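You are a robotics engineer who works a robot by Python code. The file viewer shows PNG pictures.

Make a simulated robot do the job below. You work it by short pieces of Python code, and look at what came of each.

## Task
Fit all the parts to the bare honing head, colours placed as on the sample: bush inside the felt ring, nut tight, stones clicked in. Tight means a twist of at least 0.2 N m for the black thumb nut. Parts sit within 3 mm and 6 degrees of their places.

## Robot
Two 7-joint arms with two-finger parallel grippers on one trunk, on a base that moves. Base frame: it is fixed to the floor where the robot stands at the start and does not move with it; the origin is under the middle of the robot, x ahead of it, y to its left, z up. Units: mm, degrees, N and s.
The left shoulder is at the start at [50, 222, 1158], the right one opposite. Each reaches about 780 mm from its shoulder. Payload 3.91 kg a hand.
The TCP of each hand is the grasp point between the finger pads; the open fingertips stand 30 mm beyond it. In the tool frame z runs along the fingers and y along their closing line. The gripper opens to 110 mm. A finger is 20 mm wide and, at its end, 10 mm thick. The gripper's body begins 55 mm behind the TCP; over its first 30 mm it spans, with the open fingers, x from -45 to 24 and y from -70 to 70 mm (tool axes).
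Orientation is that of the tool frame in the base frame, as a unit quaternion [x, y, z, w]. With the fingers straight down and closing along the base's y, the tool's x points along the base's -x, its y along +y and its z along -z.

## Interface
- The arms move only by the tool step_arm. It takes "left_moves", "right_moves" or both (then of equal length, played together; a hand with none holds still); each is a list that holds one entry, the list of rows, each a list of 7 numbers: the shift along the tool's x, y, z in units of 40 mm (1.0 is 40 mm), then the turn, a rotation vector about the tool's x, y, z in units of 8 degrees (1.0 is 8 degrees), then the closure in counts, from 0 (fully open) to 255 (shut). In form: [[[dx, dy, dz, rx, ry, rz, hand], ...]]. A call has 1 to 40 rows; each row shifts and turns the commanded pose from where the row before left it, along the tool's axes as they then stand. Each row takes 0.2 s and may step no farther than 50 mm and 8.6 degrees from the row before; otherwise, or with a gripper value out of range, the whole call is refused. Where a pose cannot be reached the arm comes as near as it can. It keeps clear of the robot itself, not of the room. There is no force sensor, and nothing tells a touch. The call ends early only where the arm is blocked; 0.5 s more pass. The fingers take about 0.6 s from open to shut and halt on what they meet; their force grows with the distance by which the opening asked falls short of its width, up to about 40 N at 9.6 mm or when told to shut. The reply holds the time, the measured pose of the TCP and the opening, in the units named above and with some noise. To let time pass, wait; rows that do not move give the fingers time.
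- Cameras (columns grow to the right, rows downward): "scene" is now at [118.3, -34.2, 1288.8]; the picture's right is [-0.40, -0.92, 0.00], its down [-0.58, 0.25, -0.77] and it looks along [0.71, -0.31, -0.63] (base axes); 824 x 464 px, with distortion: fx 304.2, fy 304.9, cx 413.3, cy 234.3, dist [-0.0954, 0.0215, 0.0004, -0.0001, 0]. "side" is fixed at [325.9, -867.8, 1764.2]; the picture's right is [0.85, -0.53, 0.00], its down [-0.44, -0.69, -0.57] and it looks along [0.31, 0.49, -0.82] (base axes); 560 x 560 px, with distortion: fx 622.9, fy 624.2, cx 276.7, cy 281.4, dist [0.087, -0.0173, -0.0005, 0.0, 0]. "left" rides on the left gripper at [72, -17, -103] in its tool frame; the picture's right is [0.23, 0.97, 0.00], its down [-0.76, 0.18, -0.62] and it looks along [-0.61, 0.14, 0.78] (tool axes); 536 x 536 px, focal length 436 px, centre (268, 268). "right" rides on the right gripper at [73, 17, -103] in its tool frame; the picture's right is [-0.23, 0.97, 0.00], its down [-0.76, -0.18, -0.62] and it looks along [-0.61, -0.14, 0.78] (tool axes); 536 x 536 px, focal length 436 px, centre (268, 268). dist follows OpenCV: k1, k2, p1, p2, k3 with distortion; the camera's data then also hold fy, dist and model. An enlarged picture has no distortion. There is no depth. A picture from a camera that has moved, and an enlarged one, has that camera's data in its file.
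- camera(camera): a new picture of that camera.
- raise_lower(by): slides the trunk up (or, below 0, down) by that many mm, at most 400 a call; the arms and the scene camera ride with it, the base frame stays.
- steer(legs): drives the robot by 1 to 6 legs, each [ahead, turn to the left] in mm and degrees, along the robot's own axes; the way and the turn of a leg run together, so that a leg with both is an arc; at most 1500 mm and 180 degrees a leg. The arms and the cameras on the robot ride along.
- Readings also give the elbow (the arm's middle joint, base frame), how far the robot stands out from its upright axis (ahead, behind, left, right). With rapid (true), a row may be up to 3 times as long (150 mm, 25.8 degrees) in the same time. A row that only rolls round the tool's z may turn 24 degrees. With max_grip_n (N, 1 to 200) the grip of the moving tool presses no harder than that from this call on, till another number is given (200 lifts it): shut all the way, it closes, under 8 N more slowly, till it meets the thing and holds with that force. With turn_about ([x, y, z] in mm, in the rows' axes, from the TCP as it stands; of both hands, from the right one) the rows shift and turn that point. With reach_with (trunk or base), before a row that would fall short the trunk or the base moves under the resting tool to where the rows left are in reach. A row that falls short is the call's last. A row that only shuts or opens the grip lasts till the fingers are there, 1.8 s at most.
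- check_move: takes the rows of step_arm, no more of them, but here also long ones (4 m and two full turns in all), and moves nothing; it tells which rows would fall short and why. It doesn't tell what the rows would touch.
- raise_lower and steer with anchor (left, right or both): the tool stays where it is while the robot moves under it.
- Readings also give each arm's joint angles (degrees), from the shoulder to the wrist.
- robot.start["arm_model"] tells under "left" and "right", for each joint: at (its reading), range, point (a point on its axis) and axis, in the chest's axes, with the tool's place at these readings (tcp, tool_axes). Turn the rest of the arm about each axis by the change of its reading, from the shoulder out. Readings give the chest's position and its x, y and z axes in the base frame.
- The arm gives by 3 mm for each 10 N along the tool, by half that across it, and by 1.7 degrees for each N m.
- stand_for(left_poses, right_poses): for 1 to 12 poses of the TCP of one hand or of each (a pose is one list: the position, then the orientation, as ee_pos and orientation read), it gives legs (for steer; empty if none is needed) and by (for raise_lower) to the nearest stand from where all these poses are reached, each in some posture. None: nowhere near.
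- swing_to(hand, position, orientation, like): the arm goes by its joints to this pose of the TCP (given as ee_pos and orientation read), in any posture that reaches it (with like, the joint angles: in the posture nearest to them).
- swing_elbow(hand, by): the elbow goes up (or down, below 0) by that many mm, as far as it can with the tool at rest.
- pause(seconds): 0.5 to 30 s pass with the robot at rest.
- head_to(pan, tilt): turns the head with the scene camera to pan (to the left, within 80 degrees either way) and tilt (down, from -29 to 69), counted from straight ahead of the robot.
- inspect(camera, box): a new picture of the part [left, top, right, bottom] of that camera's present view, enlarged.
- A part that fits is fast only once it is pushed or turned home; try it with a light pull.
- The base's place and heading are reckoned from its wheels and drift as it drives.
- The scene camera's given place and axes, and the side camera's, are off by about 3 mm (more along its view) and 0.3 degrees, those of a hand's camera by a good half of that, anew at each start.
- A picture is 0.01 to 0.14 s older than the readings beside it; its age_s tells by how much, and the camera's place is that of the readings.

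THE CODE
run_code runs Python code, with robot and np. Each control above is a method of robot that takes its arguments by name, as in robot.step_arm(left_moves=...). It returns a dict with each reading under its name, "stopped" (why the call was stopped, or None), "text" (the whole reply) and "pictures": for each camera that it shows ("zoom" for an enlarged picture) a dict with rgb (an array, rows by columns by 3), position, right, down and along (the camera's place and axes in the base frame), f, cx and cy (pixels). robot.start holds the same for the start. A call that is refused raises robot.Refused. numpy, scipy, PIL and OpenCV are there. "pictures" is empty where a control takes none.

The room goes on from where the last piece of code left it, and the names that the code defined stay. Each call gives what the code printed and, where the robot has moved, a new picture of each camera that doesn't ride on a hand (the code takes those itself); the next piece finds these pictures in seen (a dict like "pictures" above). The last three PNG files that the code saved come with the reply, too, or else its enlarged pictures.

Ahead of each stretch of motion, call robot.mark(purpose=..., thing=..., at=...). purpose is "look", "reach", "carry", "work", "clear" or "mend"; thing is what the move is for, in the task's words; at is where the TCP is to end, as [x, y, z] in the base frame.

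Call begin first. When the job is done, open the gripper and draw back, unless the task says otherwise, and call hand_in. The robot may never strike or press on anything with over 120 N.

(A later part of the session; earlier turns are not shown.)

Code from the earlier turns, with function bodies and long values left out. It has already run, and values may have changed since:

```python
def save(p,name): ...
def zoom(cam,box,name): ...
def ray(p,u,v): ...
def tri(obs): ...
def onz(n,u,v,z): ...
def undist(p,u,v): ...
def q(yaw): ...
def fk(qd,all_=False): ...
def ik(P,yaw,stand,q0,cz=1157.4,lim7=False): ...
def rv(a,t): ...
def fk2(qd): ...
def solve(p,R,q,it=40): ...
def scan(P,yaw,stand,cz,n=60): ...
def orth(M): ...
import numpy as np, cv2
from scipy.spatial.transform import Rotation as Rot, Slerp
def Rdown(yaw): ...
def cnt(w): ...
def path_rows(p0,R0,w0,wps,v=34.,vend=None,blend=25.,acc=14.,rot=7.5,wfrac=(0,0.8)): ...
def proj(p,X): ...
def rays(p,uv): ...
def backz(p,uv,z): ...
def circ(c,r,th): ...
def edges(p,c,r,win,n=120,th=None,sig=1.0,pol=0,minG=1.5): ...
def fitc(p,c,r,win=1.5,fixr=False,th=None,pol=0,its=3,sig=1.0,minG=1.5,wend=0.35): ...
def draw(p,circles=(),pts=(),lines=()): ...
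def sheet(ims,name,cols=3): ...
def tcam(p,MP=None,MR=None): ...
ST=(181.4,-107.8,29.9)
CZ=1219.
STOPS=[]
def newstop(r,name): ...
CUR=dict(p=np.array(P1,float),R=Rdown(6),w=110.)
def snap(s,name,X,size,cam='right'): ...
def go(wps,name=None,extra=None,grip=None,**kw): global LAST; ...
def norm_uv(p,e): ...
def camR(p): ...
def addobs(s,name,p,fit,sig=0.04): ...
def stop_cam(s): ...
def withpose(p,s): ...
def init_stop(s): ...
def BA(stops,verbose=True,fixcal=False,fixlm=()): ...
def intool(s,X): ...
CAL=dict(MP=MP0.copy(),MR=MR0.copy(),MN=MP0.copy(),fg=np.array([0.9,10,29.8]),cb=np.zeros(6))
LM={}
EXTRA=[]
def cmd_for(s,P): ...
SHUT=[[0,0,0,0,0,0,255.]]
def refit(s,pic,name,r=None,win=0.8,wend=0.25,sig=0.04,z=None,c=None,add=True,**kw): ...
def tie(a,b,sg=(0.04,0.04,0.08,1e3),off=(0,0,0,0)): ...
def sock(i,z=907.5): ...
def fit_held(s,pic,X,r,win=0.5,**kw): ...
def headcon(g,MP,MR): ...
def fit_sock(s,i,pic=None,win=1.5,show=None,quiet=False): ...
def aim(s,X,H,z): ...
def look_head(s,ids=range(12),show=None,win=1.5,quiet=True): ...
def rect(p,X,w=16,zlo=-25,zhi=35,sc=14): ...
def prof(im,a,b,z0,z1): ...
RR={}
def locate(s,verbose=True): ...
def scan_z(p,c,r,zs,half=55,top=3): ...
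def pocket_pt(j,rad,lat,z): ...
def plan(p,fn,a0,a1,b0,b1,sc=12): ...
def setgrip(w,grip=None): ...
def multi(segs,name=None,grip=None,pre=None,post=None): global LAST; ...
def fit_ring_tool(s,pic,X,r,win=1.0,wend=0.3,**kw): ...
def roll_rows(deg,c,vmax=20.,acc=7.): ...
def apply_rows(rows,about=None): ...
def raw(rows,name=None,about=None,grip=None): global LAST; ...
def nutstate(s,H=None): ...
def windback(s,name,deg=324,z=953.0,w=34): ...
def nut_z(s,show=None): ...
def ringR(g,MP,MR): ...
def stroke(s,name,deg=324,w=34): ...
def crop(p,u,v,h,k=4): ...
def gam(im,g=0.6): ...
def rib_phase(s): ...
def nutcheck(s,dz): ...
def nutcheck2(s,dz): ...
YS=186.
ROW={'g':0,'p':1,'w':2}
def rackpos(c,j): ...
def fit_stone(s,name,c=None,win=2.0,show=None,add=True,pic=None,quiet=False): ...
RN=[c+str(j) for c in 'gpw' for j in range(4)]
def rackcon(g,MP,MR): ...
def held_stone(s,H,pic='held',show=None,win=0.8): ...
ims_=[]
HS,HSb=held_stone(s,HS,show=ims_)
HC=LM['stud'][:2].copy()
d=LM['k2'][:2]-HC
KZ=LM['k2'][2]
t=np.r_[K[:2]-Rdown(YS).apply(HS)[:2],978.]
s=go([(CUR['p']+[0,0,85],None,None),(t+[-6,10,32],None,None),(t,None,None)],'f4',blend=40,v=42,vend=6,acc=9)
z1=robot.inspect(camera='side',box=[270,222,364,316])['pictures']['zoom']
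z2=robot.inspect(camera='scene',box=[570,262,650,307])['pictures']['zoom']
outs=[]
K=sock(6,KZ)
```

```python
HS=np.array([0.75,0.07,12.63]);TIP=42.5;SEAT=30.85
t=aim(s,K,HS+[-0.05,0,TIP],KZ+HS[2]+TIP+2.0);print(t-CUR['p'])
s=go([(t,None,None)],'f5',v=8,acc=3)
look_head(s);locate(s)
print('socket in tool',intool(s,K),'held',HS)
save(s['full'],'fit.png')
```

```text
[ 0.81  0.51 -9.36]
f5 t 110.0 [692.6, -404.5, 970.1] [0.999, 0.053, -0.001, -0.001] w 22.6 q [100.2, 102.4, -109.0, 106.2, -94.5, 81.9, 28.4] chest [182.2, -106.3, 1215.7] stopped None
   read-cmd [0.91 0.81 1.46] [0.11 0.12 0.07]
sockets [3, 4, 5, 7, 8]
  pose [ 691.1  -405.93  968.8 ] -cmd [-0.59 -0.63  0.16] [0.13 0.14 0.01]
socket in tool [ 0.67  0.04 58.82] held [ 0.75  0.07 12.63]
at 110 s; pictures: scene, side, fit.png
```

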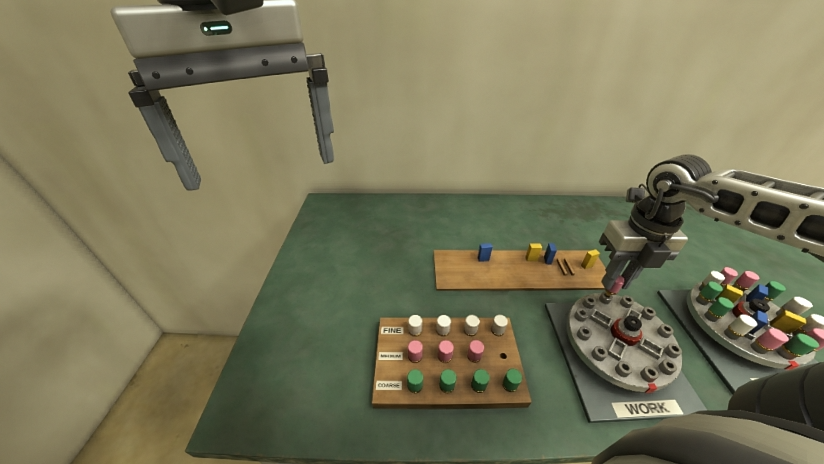

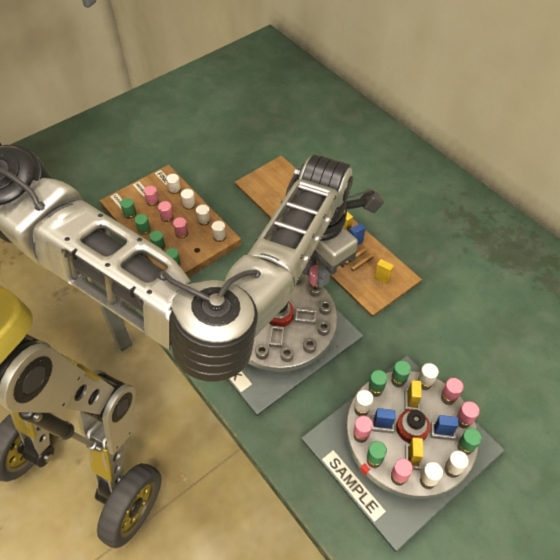

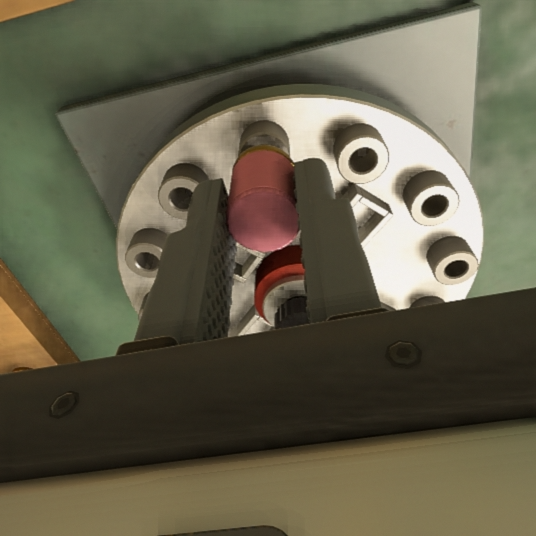

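```python
robot.mark(purpose='work',thing='pink stone',at=[K[0],K[1],953.5])
zs_=KZ+HS[2]+SEAT
t=aim(s,K,HS+[-0.05,0,TIP],zs_-2.5);print(t-CUR['p'],zs_)
s=go([(t,None,None)],'f6',v=5,acc=2);s['contact']=True
look_head(s);locate(s)
p=snap(s,'held',s['tp']+s['tR']@(HS+[0,0,18]),60);ims_=[];held_stone(s,HS,show=ims_)
print('socket in tool',intool(s,K))
z2=robot.inspect(camera='scene',box=[570,272,650,317])['pictures']['zoom']
sheet([ims_[0],z2['rgb']],'fit.png')
```

```text
[ -0.04   0.03 -17.84] 953.4572697693268
f6 t 111.4 [691.5, -405.7, 953.3] [0.999, 0.053, 0.0, -0.001] w 22.6 q [104.7, 102.1, -116.2, 105.3, -96.0, 79.4, 28.4] chest [180.7, -107.0, 1218.7] stopped None
   read-cmd [-0.16 -0.43  2.5 ] [0.11 0.01 0.07]
sockets [4, 5, 7, 8]
  pose [ 690.83 -405.8   953.7 ] -cmd [-0.83 -0.53  2.9 ] [0.12 0.06 0.01]
  held top [ 0.8   0.05 12.63] r 11.91 104 collar ([0.72, 0.09, 38.83], 86) [(np.float64(26.05), 2.97), (np.float64(30.25), 1.62), (np.float64(27.55), 1.61), (np.float64(30.85), 1.45)]
socket in tool [ 0.84  0.15 43.72]
at 111 s; pictures: scene, side, fit.png
```

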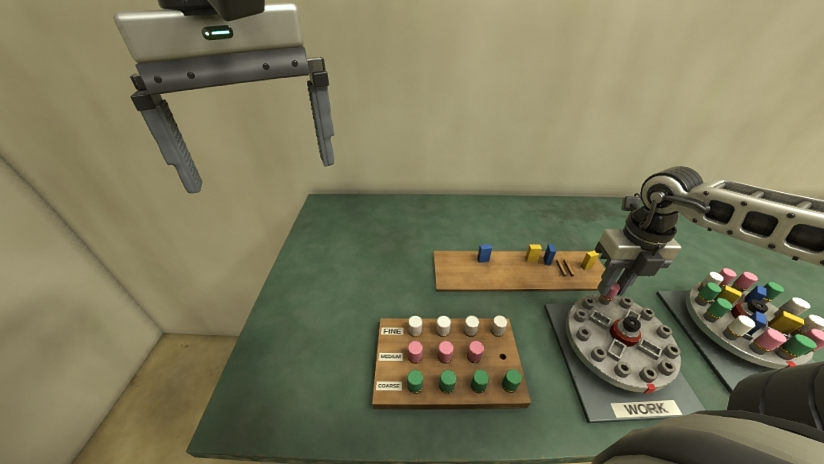

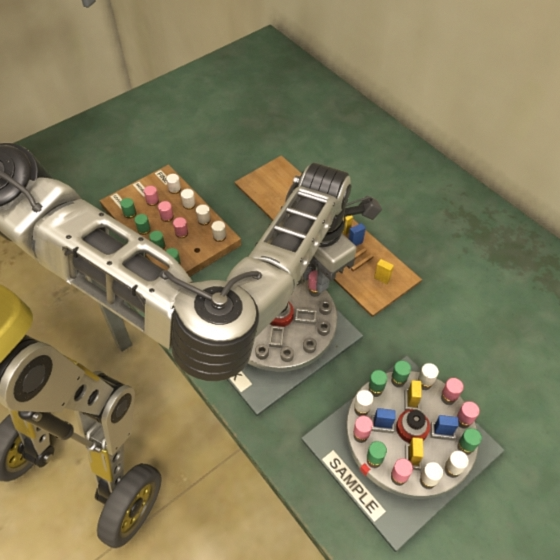

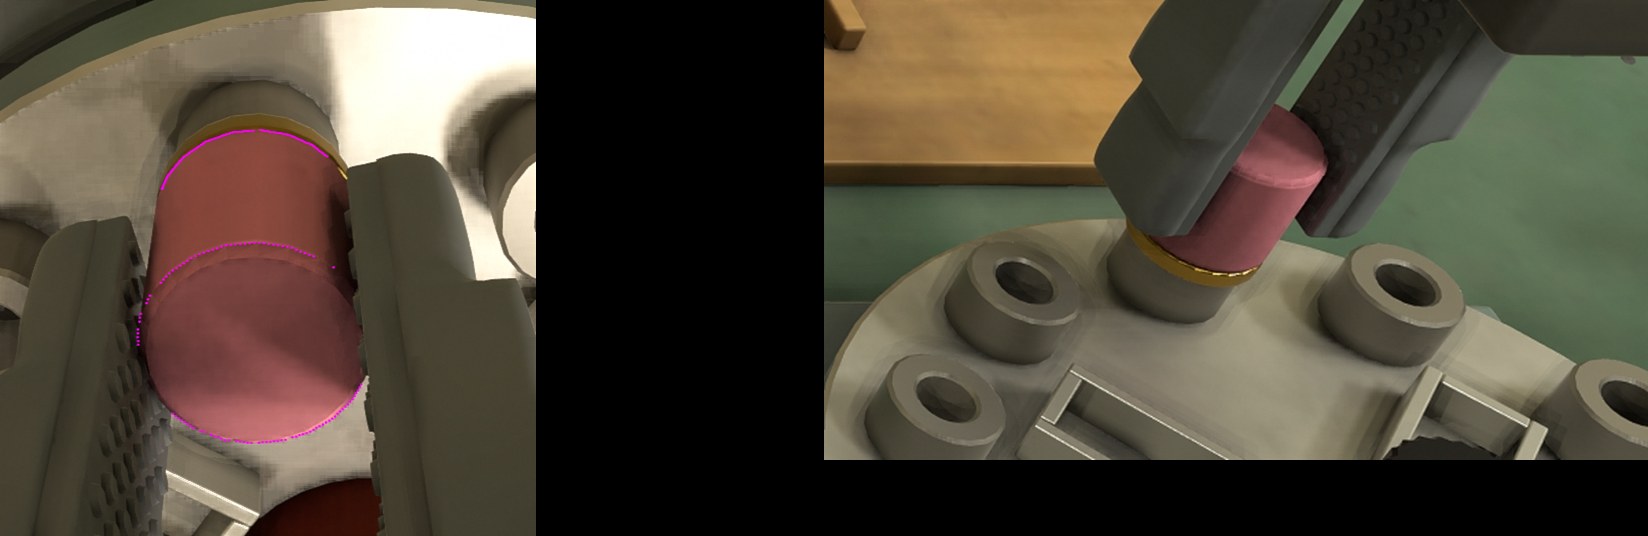

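```python
s=go([(CUR['p']+[0,0,-3.3],None,None)],'f7',v=3,acc=2);s['contact']=True
look_head(s);locate(s)
p=snap(s,'held',s['tp']+s['tR']@(HS+[0,0,18]),60);ims_=[];held_stone(s,HS,show=ims_)
print('socket in tool',intool(s,K))
save(p,'fit.png')
```

```text
f7 t 112.1 [691.5, -405.7, 953.3] [0.999, 0.053, 0.0, -0.001] w 22.6 q [104.6, 102.0, -116.2, 105.2, -96.0, 79.3, 28.4] chest [180.3, -106.8, 1218.7] stopped None
   read-cmd [-0.16 -0.43  5.8 ] [0.11 0.01 0.07]
sockets [4, 5, 7, 8]
  pose [ 690.82 -405.78  953.69] -cmd [-0.83 -0.51  6.19] [0.09 0.05 0.01]
  held top [ 0.8   0.05 12.63] r 11.909 106 collar ([0.72, 0.08, 38.83], 85) [(np.float64(26.05), 2.85), (np.float64(30.25), 1.55), (np.float64(27.55), 1.51), (np.float64(30.85), 1.41)]
socket in tool [ 0.84  0.15 43.71]
at 112 s; pictures: scene, side, fit.png
```

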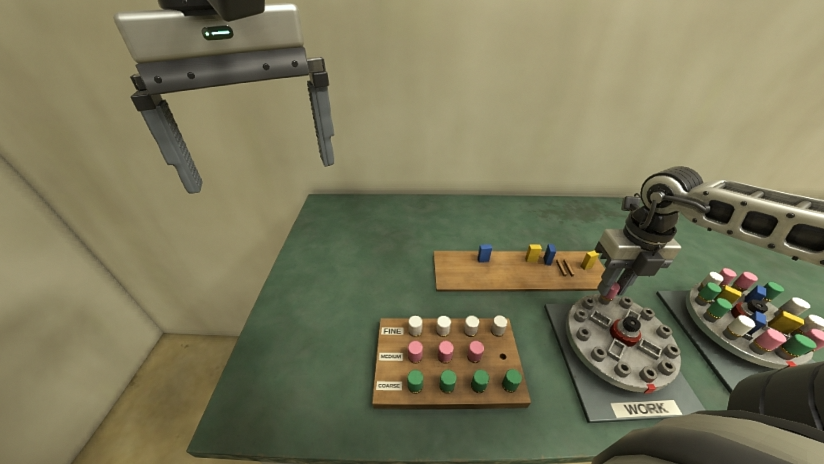

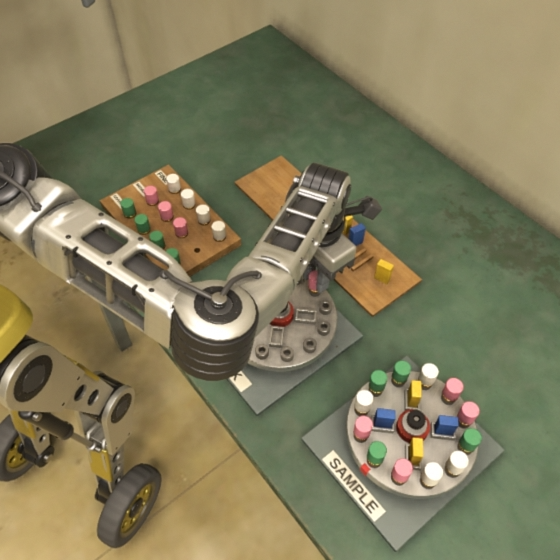

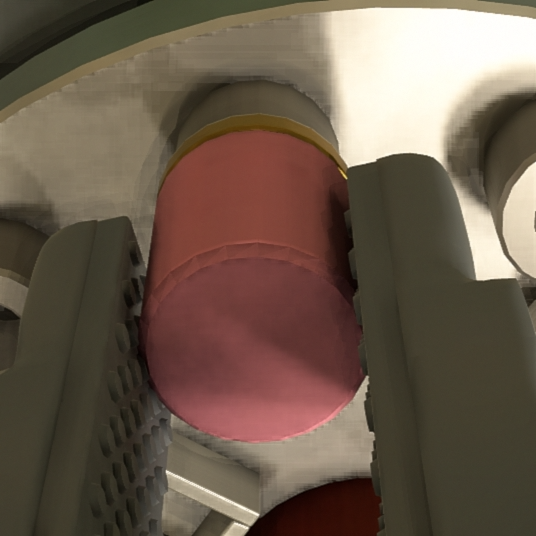

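```python
zseat=s['tp'][2]
s=go([([CUR['p'][0],CUR['p'][1],zseat+1.6],None,None)],'f8',v=4,acc=2);s['contact']=True
look_head(s);locate(s)
p=snap(s,'held',s['tp']+s['tR']@(HS+[0,0,18]),60);ims_=[];held_stone(s,HS,show=ims_)
print('socket in tool',intool(s,K),'rise',s['tp'][2]-zseat)
save(p,'fit.png')
```

```text
f8 t 113.0 [691.6, -405.7, 953.3] [0.999, 0.053, -0.001, -0.001] w 22.6 q [104.4, 102.2, -115.8, 105.6, -95.9, 79.6, 28.5] chest [181.6, -106.2, 1217.6] stopped None
   read-cmd [-0.06 -0.43 -1.99] [0.11 0.12 0.07]
sockets [4, 5, 7, 8]
  pose [ 690.88 -405.83  953.69] -cmd [-0.78 -0.55 -1.6 ] [0.14 0.12 0.02]
  held top [ 0.8   0.04 12.63] r 11.909 102 collar ([0.72, 0.08, 38.83], 86) [(np.float64(26.05), 2.98), (np.float64(27.55), 1.66), (np.float64(30.25), 1.63), (np.float64(30.85), 1.45)]
socket in tool [ 0.84  0.14 43.71] rise -0.002293598318374279
at 113 s; pictures: scene, side, fit.png
```

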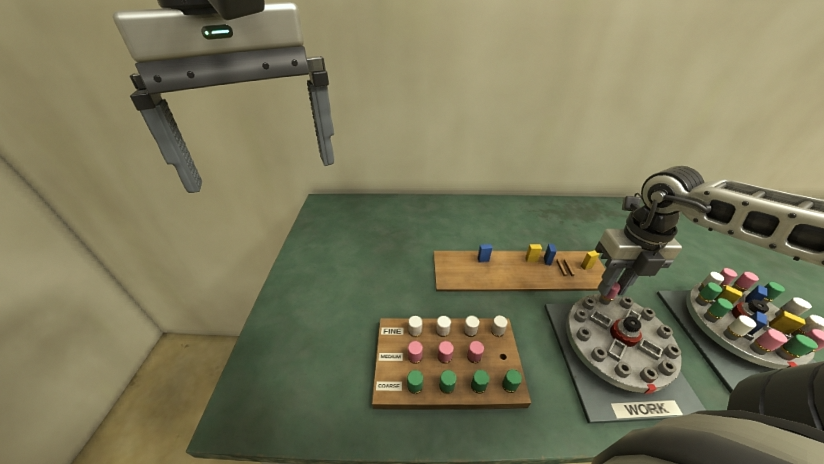

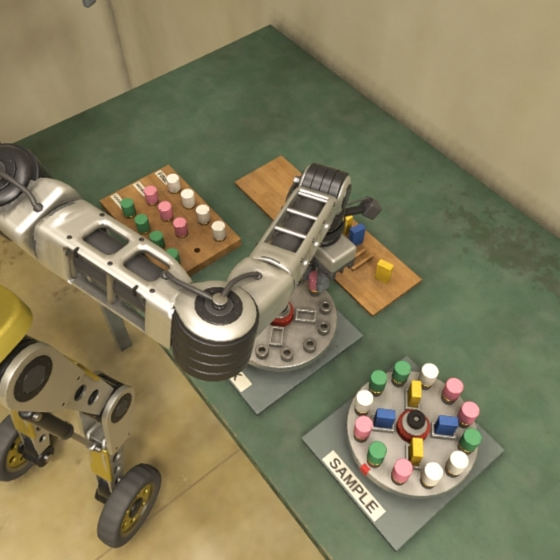

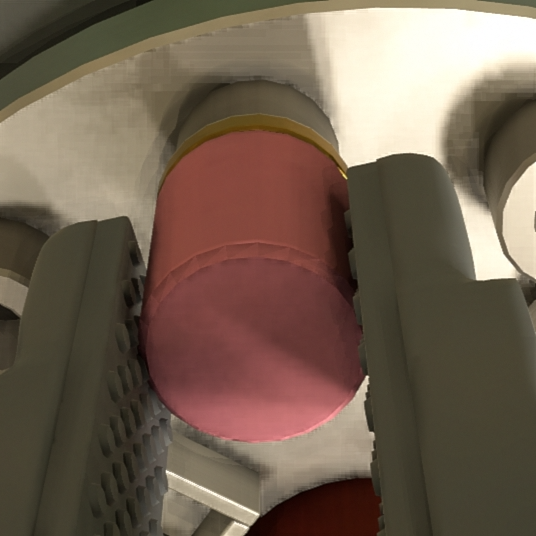

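```python
FILLED={};TAKEN={'p3'}
SEAT=s['tp'][2]-KZ-HS[2];print('SEAT',SEAT)
def reg_stone(s,i,H):
    LM['t%d'%i]=np.r_[s['tp']+s['tR']@H,LM['p3'][3]];FILLED[i]=True;print('  stone top',LM['t%d'%i],'off socket',LM['t%d'%i][:3]-sock(i,KZ))
reg_stone(s,6,np.array([0.8,0.04,12.63]))
def rack_grid():
    ks=[k for k in('p3','w3','p2','w2','g3')]
    A=np.array([[ROW[k[0]]*50.,-int(k[1])*50.] for k in ks]);B=np.array([LM[k][:2] for k in ks])
    a,b=A-A.mean(0),B-B.mean(0);ang=np.arctan2((a[:,0]*b[:,1]-a[:,1]*b[:,0]).sum(),(a*b).sum())
    R=np.array([[np.cos(ang),-np.sin(ang)],[np.sin(ang),np.cos(ang)]])
    return {k:np.r_[B.mean(0)+R@(np.array([ROW[k[0]]*50.,-int(k[1])*50.])-A.mean(0)),LM['p3'][2:]] for k in RN},np.degrees(ang)
GR,ang=rack_grid();print(ang)
for k in RN:
    if k not in LM: LM[k]=GR[k]
def visible(f,c,m=20):
    u,v=proj(f,c);return m<u<536-m and m*0.6<v<372-0.16*u-m*0.6 and (np.array(c[:3])-f['position'])@f['along']>0
def in_finger(s,c,r):
    """share of a circle hidden by the fingers or the held stone (rough)"""
    w=s['r']['right_width'];pts=(circ(c[:3],r,np.linspace(0,6.28,24))-s['tp'])@s['tR'];C=CAL['MP'];hid=np.zeros(24,bool)
    for z in np.linspace(-40,30,15):
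        t=(z-C[2])/(pts[:,2]-C[2]);X=C+(pts-C)*t[:,None]
        hid|=(t<1)&(np.abs(X[:,0])<11)&(np.abs(X[:,1])>w/2-1)&(np.abs(X[:,1])<w/2+(11 if z>5 else 16))
    return hid.mean()
def look_rack(s,skip=(),show=None):
    if 'tp' not in s: init_stop(s)
    f=withpose(s['full'],s);ok=[]
    for k in RN:
        if k in TAKEN or k in skip or not visible(f,LM[k][:3]) or in_finger(s,LM[k],12)>0.4: continue
        snap(s,k,LM[k][:3],36)
        if fit_stone(s,k,show=show,quiet=True): ok.append(k)
    for k in TAKEN:
        h='h'+k
        if HOLE is None or k in skip: continue
        LM[h]=np.r_[LM[k][:2],HOLE]
        if not visible(f,LM[h][:3]) or in_finger(s,LM[h],6)>0.1: continue
        p=withpose(snap(s,h,LM[h][:3],20),s)
        a=fitc(p,LM[h][:3],HOLE[1],win=1.8,wend=0.3,fixr=True,pol=1,its=4)
        if a: a=fitc(p,a['c'],HOLE[1],win=0.3,wend=0.3,pol=1,its=2)
        if a and a['n']>85 and abs(a['r']-HOLE[1])<0.12: addobs(s,h,p,a,0.07);ok.append(h)
    print('  rack marks',ok);return ok
HOLE=None
COL={'g':'green stone','p':'pink stone','w':'white stone'}
def to_rack(k,yaw,prev):
    robot.mark(purpose='clear',thing=prev,at=(CUR['p']+[0,0,30]).round(1).tolist())
    setgrip(27.5)
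    P=LM[k][:3];robot.mark(purpose='reach',thing=COL[k[0]],at=[P[0],P[1],913.3])
    d=CUR['p'][:2]-P[:2];d=d/np.linalg.norm(d)
    s=go([(CUR['p']+[0,0,48],None,27.5),(np.r_[P[:2]+8*d,980],Rdown(yaw),36),([P[0],P[1],937],None,34)],'r_'+k,blend=21,v=42,vend=7,acc=12)
    look_rack(s);locate(s);print('  stone in tool',intool(s,LM[k]));return s
s=to_rack('g3',186,'pink stone')
p=snap(s,'hole',np.r_[LM['p3'][:2],869.8],24)
sheet([s['full']['rgb'],draw(withpose(p,s),circles=[(np.r_[LM['p3'][:2],869.8],5.5)])],'fit.png')
```

```text
SEAT 31.079692038293835
  stone top [ 691.65 -405.75  941.06   11.94] off socket [ 0.02  0.02 31.08]
6.172537759247039
CHECK: right hand would fall short: row 9, 10 (row 9: joint 4 at its end (1 is at the shoulder); short by 11.0 mm and 0.0 degrees; another posture of the arm reaches the last pose; with reach_with the robot looks for a place from which the rows are in reach)
Traceback (most recent call last):
  File "code73", line 51, in <module>
    s=to_rack('g3',186,'pink stone')
  File "code73", line 49, in to_rack
    s=go([(CUR['p']+[0,0,48],None,27.5),(np.r_[P[:2]+8*d,980],Rdown(yaw),36),([P[0],P[1],937],None,34)],'r_'+k,blend=21,v=42,vend=7,acc=12)
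  File "code19", line 6, in go
    if 'short' in ck: print('CHECK:',ck);raise RuntimeError('would fall short')
                                         ^^^^^^^^^^^^^^^^^^^^^^^^^^^^^^^^^^^^^^
RuntimeError: would fall short
at 114 s; pictures: scene, side
```

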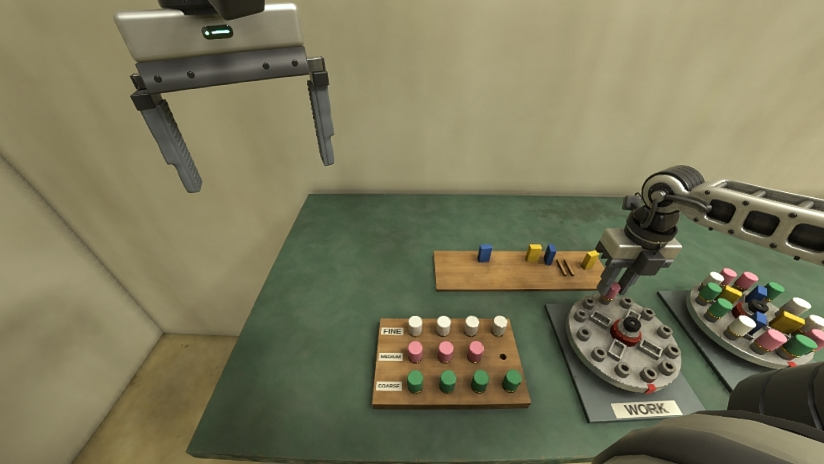

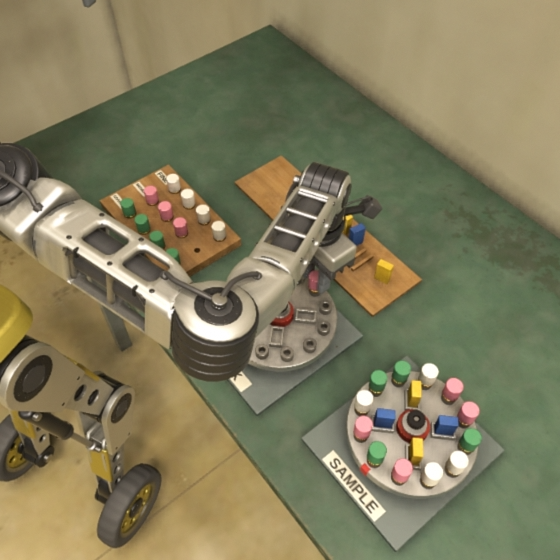

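```python
P=LM['g3'][:3]
def test(wps,**kw):
    rows,*_=path_rows(CUR['p'],CUR['R'],CUR['w'],wps,**kw);print(len(rows),robot.check_move(right_moves=[rows])['text'])
base=[(CUR['p']+[0,0,48],None,27.5),([585,-225,985],Rdown(186),36),([P[0]+14,P[1]+1.5,946],None,34),([P[0],P[1],936],None,34)]
test(base,blend=21,v=42)
K=sock(0,KZ)
test(base+[([P[0],P[1],913],None),([P[0],P[1],938],None),([P[0]+40,P[1]-5,968],None),([578,-300,1010],None),([K[0]+5,K[1]+8,1010],None),([K[0],K[1],968],None),([K[0],K[1],948],None)],blend=12,v=45,acc=30)
for k in ('g3','g2','g1','g0'):
    for z in (913,936,960,1000):
        o=scan([*LM[k][:2],z],186,ST,CZ,n=14);print(k,z,[round(x[1][3]) for x in o[:1]],end='; ')
    print()
```

```text
11 every row is in reach
17 every row is in reach
g3 913 [141]; g3 936 [144]; g3 960 []; g3 1000 []; 
g2 913 [138]; g2 936 [140]; g2 960 []; g2 1000 [144]; 
g1 913 [133]; g1 936 [135]; g1 960 [137]; g1 1000 [138]; 
g0 913 []; g0 936 [128]; g0 960 [130]; g0 1000 [131];
at 114 s; pictures: scene, side
```

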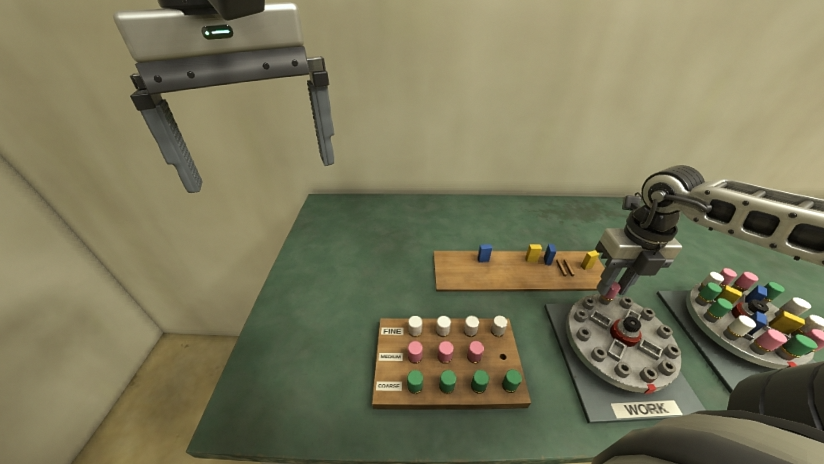

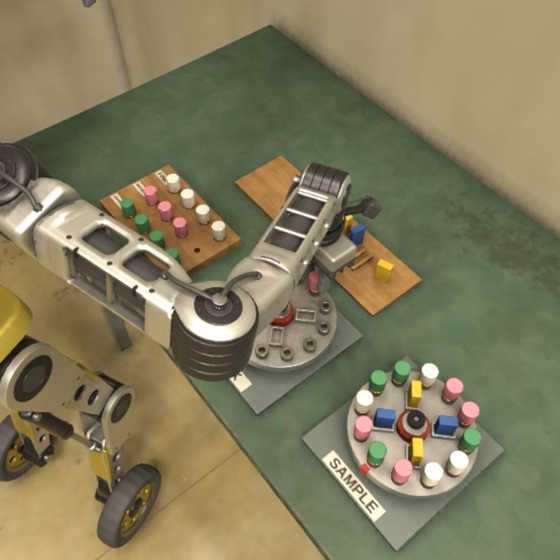

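```python
robot.mark(purpose='reach',thing='green stone',at=[P[0],P[1],913.3])
s=go([(CUR['p']+[0,0,48],None,27.5),([585,-225,985],Rdown(186),37),([P[0]+16,P[1]+1.7,944],None,37),([P[0],P[1],932],None,37)],'r_g3',blend=21,v=42,vend=7,acc=12)
look_rack(s);locate(s);print('  stone in tool',intool(s,LM['g3']))
p=snap(s,'hole',np.r_[LM['p3'][:2],869.8],24)
sheet([s['full']['rgb'],draw(withpose(p,s),circles=[(np.r_[LM['p3'][:2],869.8],5.5)])],'fit.png')
```

```text
r_g3 t 116.7 [523.5, -208.2, 932.8] [0.999, 0.052, 0.0, -0.001] w 37.5 q [92.8, 77.5, -121.1, 143.8, -113.2, 73.0, 93.5] chest [181.9, -106.4, 1219.9] stopped None
   read-cmd [-0.12 -0.39  0.8 ] [ 0.11  0.01 -0.04]
  rack marks ['g2', 'g3', 'p2']
  pose [ 522.88 -208.91  932.2 ] -cmd [-0.74 -1.11  0.2 ] [ 0.1   0.07 -0.01]
  stone in tool [ 0.89 -0.96 31.57]
at 117 s; pictures: scene, side, fit.png
```

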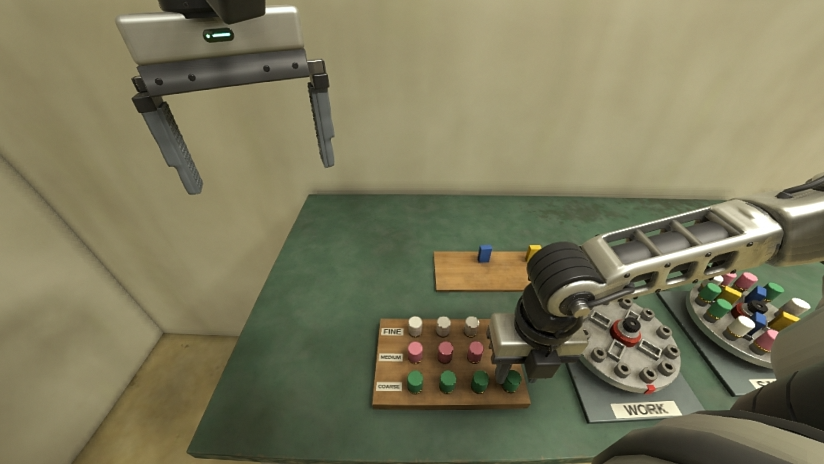

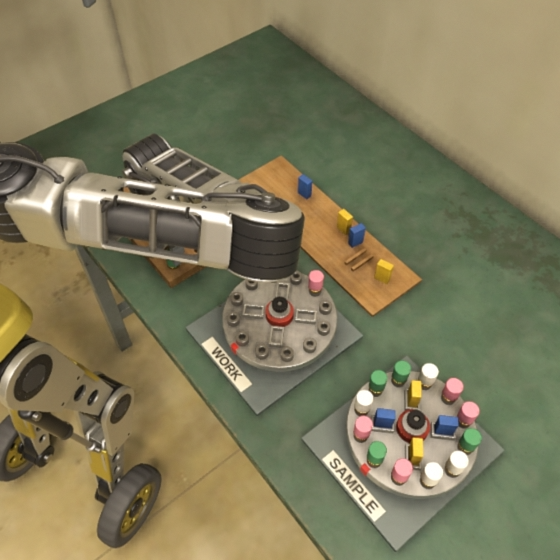

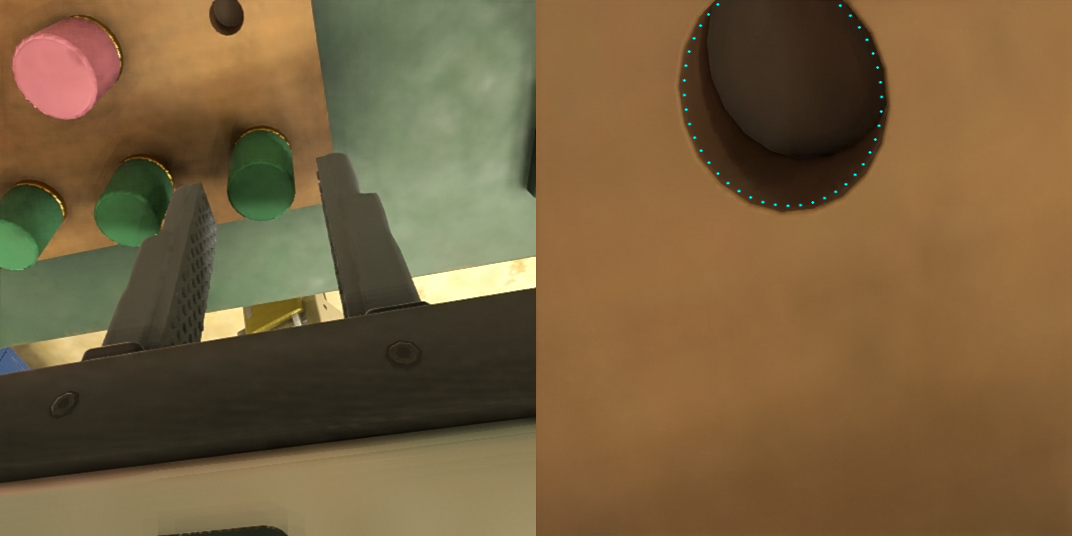

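```python
HOLE=(869.55,5.7)
def look_head2(s,target=None,show=None):
    if 'tp' not in s: init_stop(s)
    f=withpose(s['full'],s);ok=[]
    for i in range(12):
        if i==target: continue
        if i in FILLED:
            k='t%d'%i
            if not visible(f,LM[k][:3]) or in_finger(s,LM[k],12)>0.4: continue
            snap(s,k,LM[k][:3],36)
            if fit_stone(s,k,show=show,quiet=True): ok.append(k)
        else:
            k='k%d'%i
            if k not in LM: LM[k]=np.r_[sock(i,KZ),LM['k2'][3]]
            if k+'_i' not in LM: LM[k+'_i']=np.r_[sock(i,KZ),LM['k2_i'][3]]
            if not visible(f,LM[k][:3],14) or in_finger(s,LM[k],9.8)>0.5: continue
            snap(s,k,LM[k][:3],28)
            if fit_sock(s,i,show=show,win=1.8,quiet=True): ok.append(k)
    print('  head marks',ok);return ok
def locate(s,verbose=True):
    BA([s],verbose=False,fixcal=True,fixlm=[k for k in s.get('obs',{})])
    C,Rc=stop_cam(s);res={}
    for k,(n,sg) in s.get('obs',{}).items():
        l=LM[k];d=n@Rc.T;X=C[:2]+d[:,:2]*((l[2]-C[2])/d[:,2])[:,None];res[k]=float(np.sqrt(np.mean((np.linalg.norm(X-l[:2],axis=1)-l[3])**2)))
    s['res']=max(res.values()) if res else 9
    if verbose: print('  pose',s['tp'],'-cmd',s['tp']-s['cmd'][0],np.degrees((Rot.from_matrix(s['tR'])*s['cmd'][1].inv()).as_rotvec()),'worst rms %.2f'%s['res'])
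def pick_stone(s,k):
    global HS
    t=cmd_for(s,[*LM[k][:2],913.3])
    s=go([(t+[0,0,13],None,32),(t,None,30)],'g_'+k,extra=SHUT,grip=200,blend=4,v=14,acc=6);CUR['w']=0;s['contact']=True
    ok=look_rack(s,skip=[k]);locate(s);TAKEN.add(k)
    HS=np.array([0,0,s['tp'][2]-LM[k][2]]);snap(s,'held',s['tp']+s['tR']@(HS+[0,0,14]),52)
    HS,b=held_stone(s,HS,win=1.6)
    assert 21.8<s['r']['right_width']<23.3,'width'
    return s
def carry_stone(k,i,via=None):
    global HS,HT
    K=sock(i,KZ);robot.mark(purpose='carry',thing=COL[k[0]],at=[K[0],K[1],KZ+HS[2]+SEAT])
    t=np.r_[K[:2]-CUR['R'].apply(HS)[:2]+[0.5,0.4],KZ+HS[2]+TIP+3.6]
    d=CUR['p'][:2]-K[:2];d/=np.linalg.norm(d)
    wps=(via if via is not None else [(CUR['p']+[0,0,88],None,None)])+[(t+np.r_[7*d,42],None,None),(t,None,None)]
    s=go(wps,'h_%d'%i,blend=38 if via is None else 20,v=42,vend=5,acc=9)
    ims_=[];ok=look_head2(s,target=i);locate(s)
    snap(s,'held',s['tp']+s['tR']@(HS+[0,0,18]),60);HS,b=held_stone(s,HS,show=ims_)
    HT=HS+(b-HS)*TIP/26.2 if b is not None else HS+[0,0,TIP]
    print('  tip',HT,'socket',intool(s,K));sheet([s['full']['rgb']]+ims_,'fit.png')
    return s
s=pick_stone(s,'g3')
P=CUR['p']
s=carry_stone('g3',0,via=[(P+[0,0,30],None,None),(P+[42,-6,58],None,None),([580,-305,1008],None,None)])
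```

```text
g_g3 t 118.3 [523.0, -206.4, 913.7] [0.999, 0.052, 0.0, -0.001] w 22.6 q [89.6, 75.4, -122.2, 141.6, -116.7, 70.4, 94.8] chest [182.0, -106.4, 1219.9] stopped None
   read-cmd [-1.37  0.3   0.6 ] [ 0.11  0.01 -0.04]
  rack marks ['g2', 'p2', 'hp3']
  pose [ 523.63 -207.19  913.28] -cmd [-0.74 -0.49  0.19] [ 0.2   0.04 -0.02] worst rms 0.11
  held top [-0.12  0.07 12.65] r 11.915 98 collar ([-0.24, 0.02, 38.85], 90) [(np.float64(25.95), 3.64), (np.float64(27.45), 2.67), (np.float64(30.55), 1.36), (np.float64(31.75), 0.94)]
h_0 t 121.6 [542.5, -420.1, 968.4] [0.999, 0.052, 0.0, -0.001] w 22.6 q [104.5, 133.9, -110.8, 135.3, -104.2, 89.9, 27.2] chest [182.2, -107.2, 1218.2] stopped None
   read-cmd [ 1.36  1.55 -0.33] [ 0.11  0.01 -0.04]
  head marks ['k1', 'k2', 'k10', 'k11']
  pose [ 540.78 -421.56  968.7 ] -cmd [-0.36  0.09 -0.03] [ 0.12  0.04 -0.03] worst rms 0.06
  held top [-0.06  0.05 12.65] r 11.91 90 collar ([-0.18, 0.01, 38.85], 81) [(np.float64(30.7), 4.75), (np.float64(27.35), 3.17), (np.float64(25.9), 2.24), (np.float64(30.05), 1.6)]
  tip [-0.26 -0.01 55.15] socket [-0.28  0.67 58.72]
at 122 s; pictures: scene, side, fit.png
```

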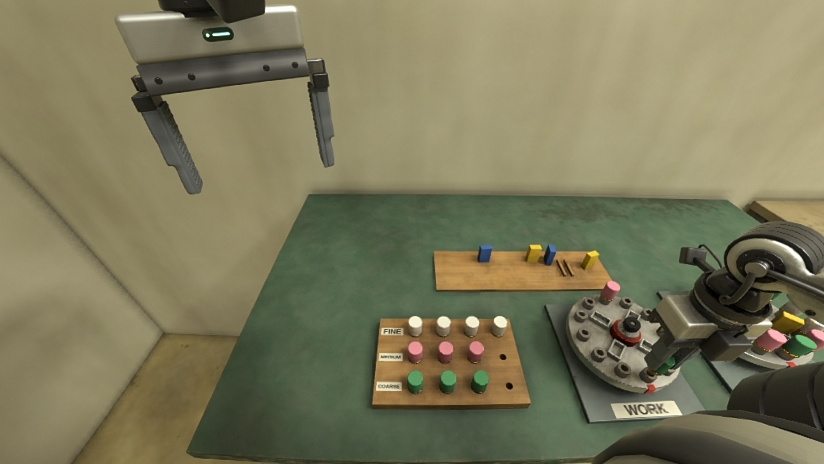

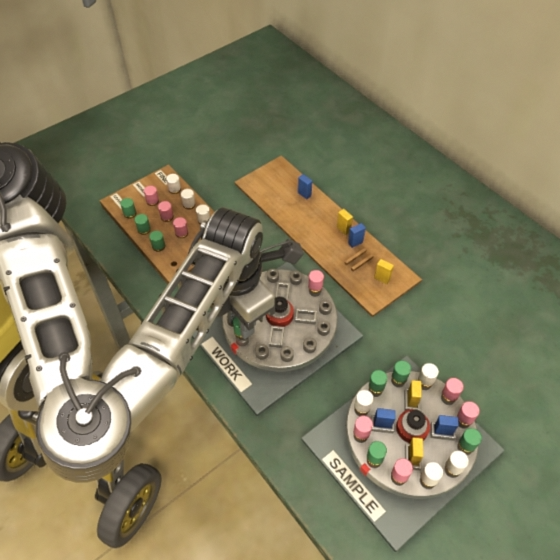

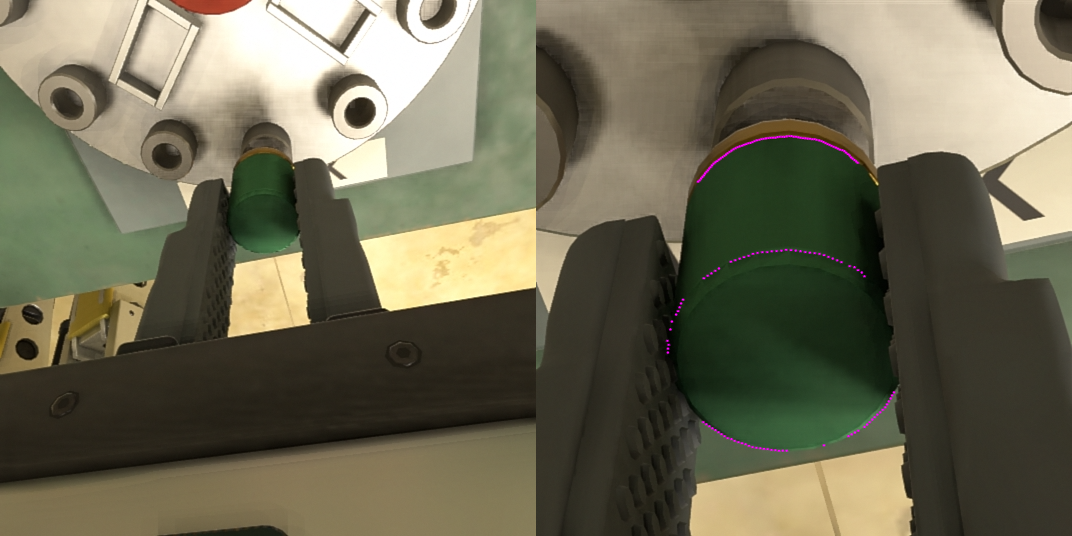

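```python
def insert_stone(s,k,i):
    global HS
    K=sock(i,KZ);zs=KZ+HS[2]+SEAT
    robot.mark(purpose='work',thing=COL[k[0]],at=[K[0],K[1],zs])
    t=aim(s,K,HT,zs+5.5);dz=t[2]-(zs+5.5);print('  correction',t-CUR['p'])
    assert np.linalg.norm((t-CUR['p'])[:2])<2.6,'large correction'
    gap=intool(s,K)[2]-HT[2];assert gap>0.8,'gap'
    r=multi([([([t[0],t[1],CUR['p'][2]-(gap-1.5)*0.8],None,None)],dict(acc=3)),([(t,None,None)],dict(v=5,acc=3))])
    lag=r['right_ee_pos'][2]-(zs+5.5);print('  entered, lag',round(lag,1))
    assert lag<3.0,'not entered'
    s=go([([t[0],t[1],zs-5.0+dz],None,None)],'p_%d'%i,v=6,acc=3);s['contact']=True
    look_head2(s,target=i);locate(s);snap(s,'held',s['tp']+s['tR']@(HS+[0,0,18]),60);H1,b=held_stone(s,HS,win=0.5)
    z1=s['tp'][2];print('  seat error',round(z1-zs,2),'press N',round((z1-CUR['p'][2])/0.3,1))
    assert abs(z1-zs)<0.6 and np.linalg.norm(H1-HS)<0.3,'not seated'
    s=go([([t[0],t[1],z1+2.2],None,None)],'u_%d'%i,v=5,acc=3);s['contact']=True
    look_head2(s,target=i);locate(s);p=snap(s,'held',s['tp']+s['tR']@(HS+[0,0,18]),60);H2,b=held_stone(s,HS,win=0.5)
    print('  rise',round(s['tp'][2]-z1,2),'slip',H2-H1)
    sheet([s['full']['rgb'],p['rgb']],'fit.png')
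    assert s['tp'][2]-z1<0.35,'came up'
    reg_stone(s,i,H2);return s
s=insert_stone(s,'g3',0)
```

```text
correction [ 0.04 -0.68 -9.49]
  entered, lag 0.5
p_0 t 124.1 [542.2, -421.3, 953.4] [0.999, 0.053, 0.001, -0.001] w 22.6 q [103.8, 133.6, -114.2, 134.3, -106.5, 86.6, 27.1] chest [181.5, -106.3, 1219.2] stopped None
   read-cmd [1.02 1.02 4.66] [ 0.12 -0.11  0.07]
  head marks ['k1', 'k2', 'k10', 'k11']
  pose [ 540.55 -422.16  953.72] -cmd [-0.64  0.16  4.98] [ 0.14 -0.08 -0.02] worst rms 0.05
  held top [-0.05  0.03 12.65] r 11.921 88 collar ([-0.2, 0.03, 38.85], 82) [(np.float64(25.85), 2.49), (np.float64(30.7), 2.34), (np.float64(27.4), 1.77), (np.float64(30.0), 1.39)]
  seat error 0.01 press N 16.6
u_0 t 125.0 [542.3, -421.3, 953.4] [0.999, 0.053, 0.001, -0.001] w 22.6 q [103.5, 133.6, -113.8, 134.5, -106.3, 86.6, 27.2] chest [181.9, -106.6, 1217.8] stopped None
   read-cmd [ 1.12  1.02 -2.52] [ 0.12 -0.11  0.07]
  head marks ['k1', 'k2', 'k10', 'k11']
  pose [ 540.57 -422.18  953.71] -cmd [-0.61  0.14 -2.21] [ 0.16 -0.04 -0.01] worst rms 0.05
  held top [-0.04  0.02 12.65] r 11.919 84 collar ([-0.2, 0.02, 38.85], 82) [(np.float64(25.85), 2.76), (np.float64(30.65), 2.57), (np.float64(27.35), 1.93), (np.float64(30.0), 1.51)]
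  rise -0.01 slip [ 0.   -0.01  0.  ]
  stone top [ 540.54 -422.17  941.06   11.94] off socket [ 0.01 -0.04 31.08]
at 125 s; pictures: scene, side, fit.png
```

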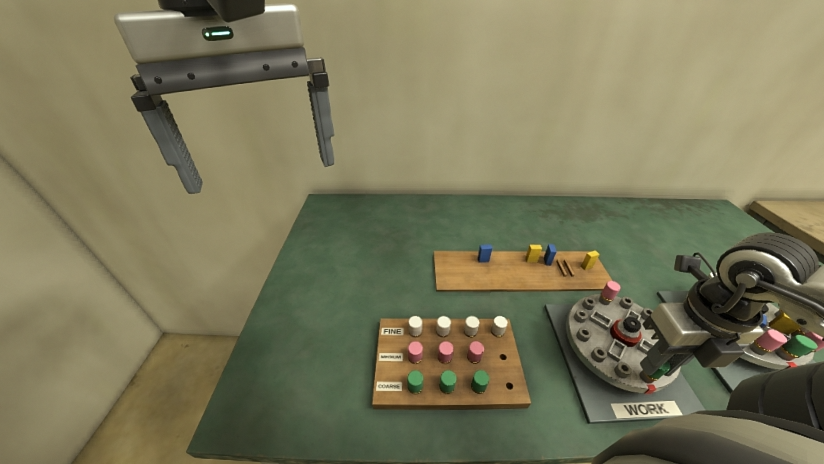

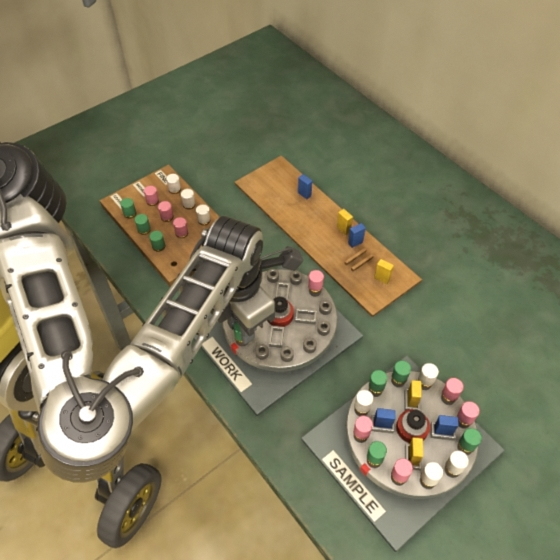

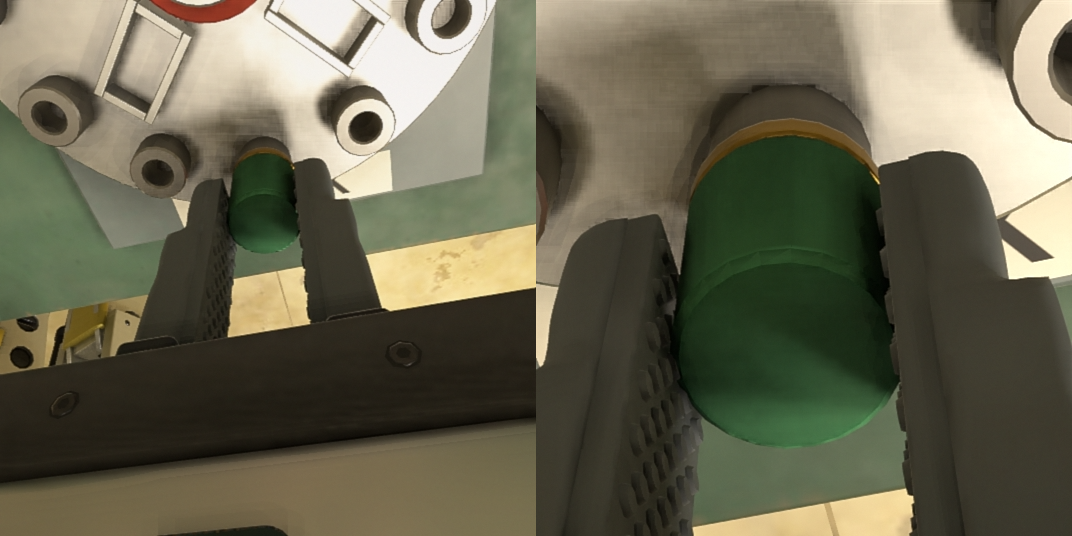

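```python
SH=np.array([335.5,-275.])
def bow(a,b,z,rmin=246):
    a=np.array(a[:2]);b=np.array(b[:2]);u=np.clip((SH-a)@(b-a)/((b-a)@(b-a)),0,1);m=a+u*(b-a);d=np.linalg.norm(m-SH)
    if d>=rmin-6 or u<0.12 or u>0.88: return []
    return [(np.r_[SH+(m-SH)/d*(rmin+4),z],None,None)]
def to_rack(k,yaw,prev):
    robot.mark(purpose='clear',thing=prev,at=(CUR['p']+[0,0,30]).round(1).tolist())
    setgrip(27.5)
    P=LM[k][:3];robot.mark(purpose='reach',thing=COL[k[0]],at=[P[0],P[1],913.3])
    d=CUR['p'][:2]-P[:2];d=d/np.linalg.norm(d)
    via=bow(CUR['p'],P,996)
    last=np.r_[P[:2]+8*d,976] if k!='g2' else np.r_[P[:2]+[24,-14],962]
    if via:
        sl=Slerp([0,1],Rot.concatenate([CUR['R'],Rdown(yaw)]));u=np.linalg.norm(via[0][0][:2]-CUR['p'][:2])/np.linalg.norm(P[:2]-CUR['p'][:2]);via=[(via[0][0],sl([min(u,1)])[0],32)]
    s=go([(CUR['p']+[0,0,48],None,27.5)]+via+[(last,Rdown(yaw),36),([P[0]+0.5,P[1]+0.4,937],None,34)],'r_'+k,blend=21,v=42,vend=7,acc=12)
    look_rack(s);locate(s);print('  stone in tool',intool(s,LM[k]));return s
def carry2(k,i):
    K=sock(i,KZ);P=CUR['p'].copy();b=bow(P,K,1008)
    if k=='g2': via=[(P+[0,0,32],None,None),(P+[36,-22,66],None,None)]+bow(P+[36,-22,0],K,1006)
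    else: via=([(P+[0,0,88],None,None)]+b) if b else None
    return carry_stone(k,i,via=via)
s=to_rack('w3',156,'green stone')
s=pick_stone(s,'w3')
s=carry2('w3',7)
```

```text
r_w3 t 128.5 [624.3, -195.7, 936.6] [0.978, -0.208, 0.002, 0.0] w 34.6 q [100.0, 72.0, -121.5, 123.7, -100.1, 70.1, 106.6] chest [182.4, -106.4, 1218.8] stopped None
   read-cmd [ 0.73  0.99 -0.4 ] [-0.05 -0.22 -0.01]
  rack marks ['w1', 'w3']
  pose [ 623.45 -196.09  936.6 ] -cmd [-0.11  0.6  -0.4 ] [-0.03 -0.13 -0.04] worst rms 0.07
  stone in tool [-0.03  1.09 35.97]
g_w3 t 130.1 [621.5, -197.9, 913.2] [0.978, -0.208, 0.001, -0.001] w 22.6 q [96.4, 70.9, -122.6, 122.4, -103.3, 66.6, 107.6] chest [182.3, -106.4, 1218.8] stopped None
   read-cmd [-1.68 -0.22 -0.5 ] [ 0.09 -0.14 -0.01]
  rack marks []
  pose [ 622.04 -197.47  913.17] -cmd [-1.13  0.22 -0.52] [ 0.03 -0.17  0.04] worst rms 9.00
  held top [ 0.96  0.03 12.54] r 11.949 70 collar ([0.99, 0.18, 38.74], 86) [(np.float64(26.45), 5.99), (np.float64(25.8), 3.81), (np.float64(26.05), 3.7), (np.float64(30.35), 1.11)]
h_7 t 133.4 [676.6, -368.4, 968.8] [0.978, -0.208, 0.002, 0.0] w 22.6 q [105.3, 101.3, -113.8, 113.0, -96.3, 82.9, 66.7] chest [182.2, -107.5, 1214.9] stopped None
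   read-cmd [-0.46 -0.13  0.18] [-0.05 -0.22 -0.01]
  head marks ['t6', 'k9']
  pose [ 675.42 -369.35  969.26] -cmd [-1.64 -1.08  0.64] [ 0.04 -0.11  0.  ] worst rms 0.06
  held top [ 1.27  0.19 12.54] r 11.962 84 collar ([1.04, 0.19, 38.74], 75) [(np.float64(25.65), 6.76), (np.float64(29.9), 4.58), (np.float64(24.9), 3.83), (np.float64(25.05), 3.82)]
  tip [ 0.9   0.19 55.04] socket [ 1.64 -0.97 59.29]
at 133 s; pictures: scene, side, fit.png
```

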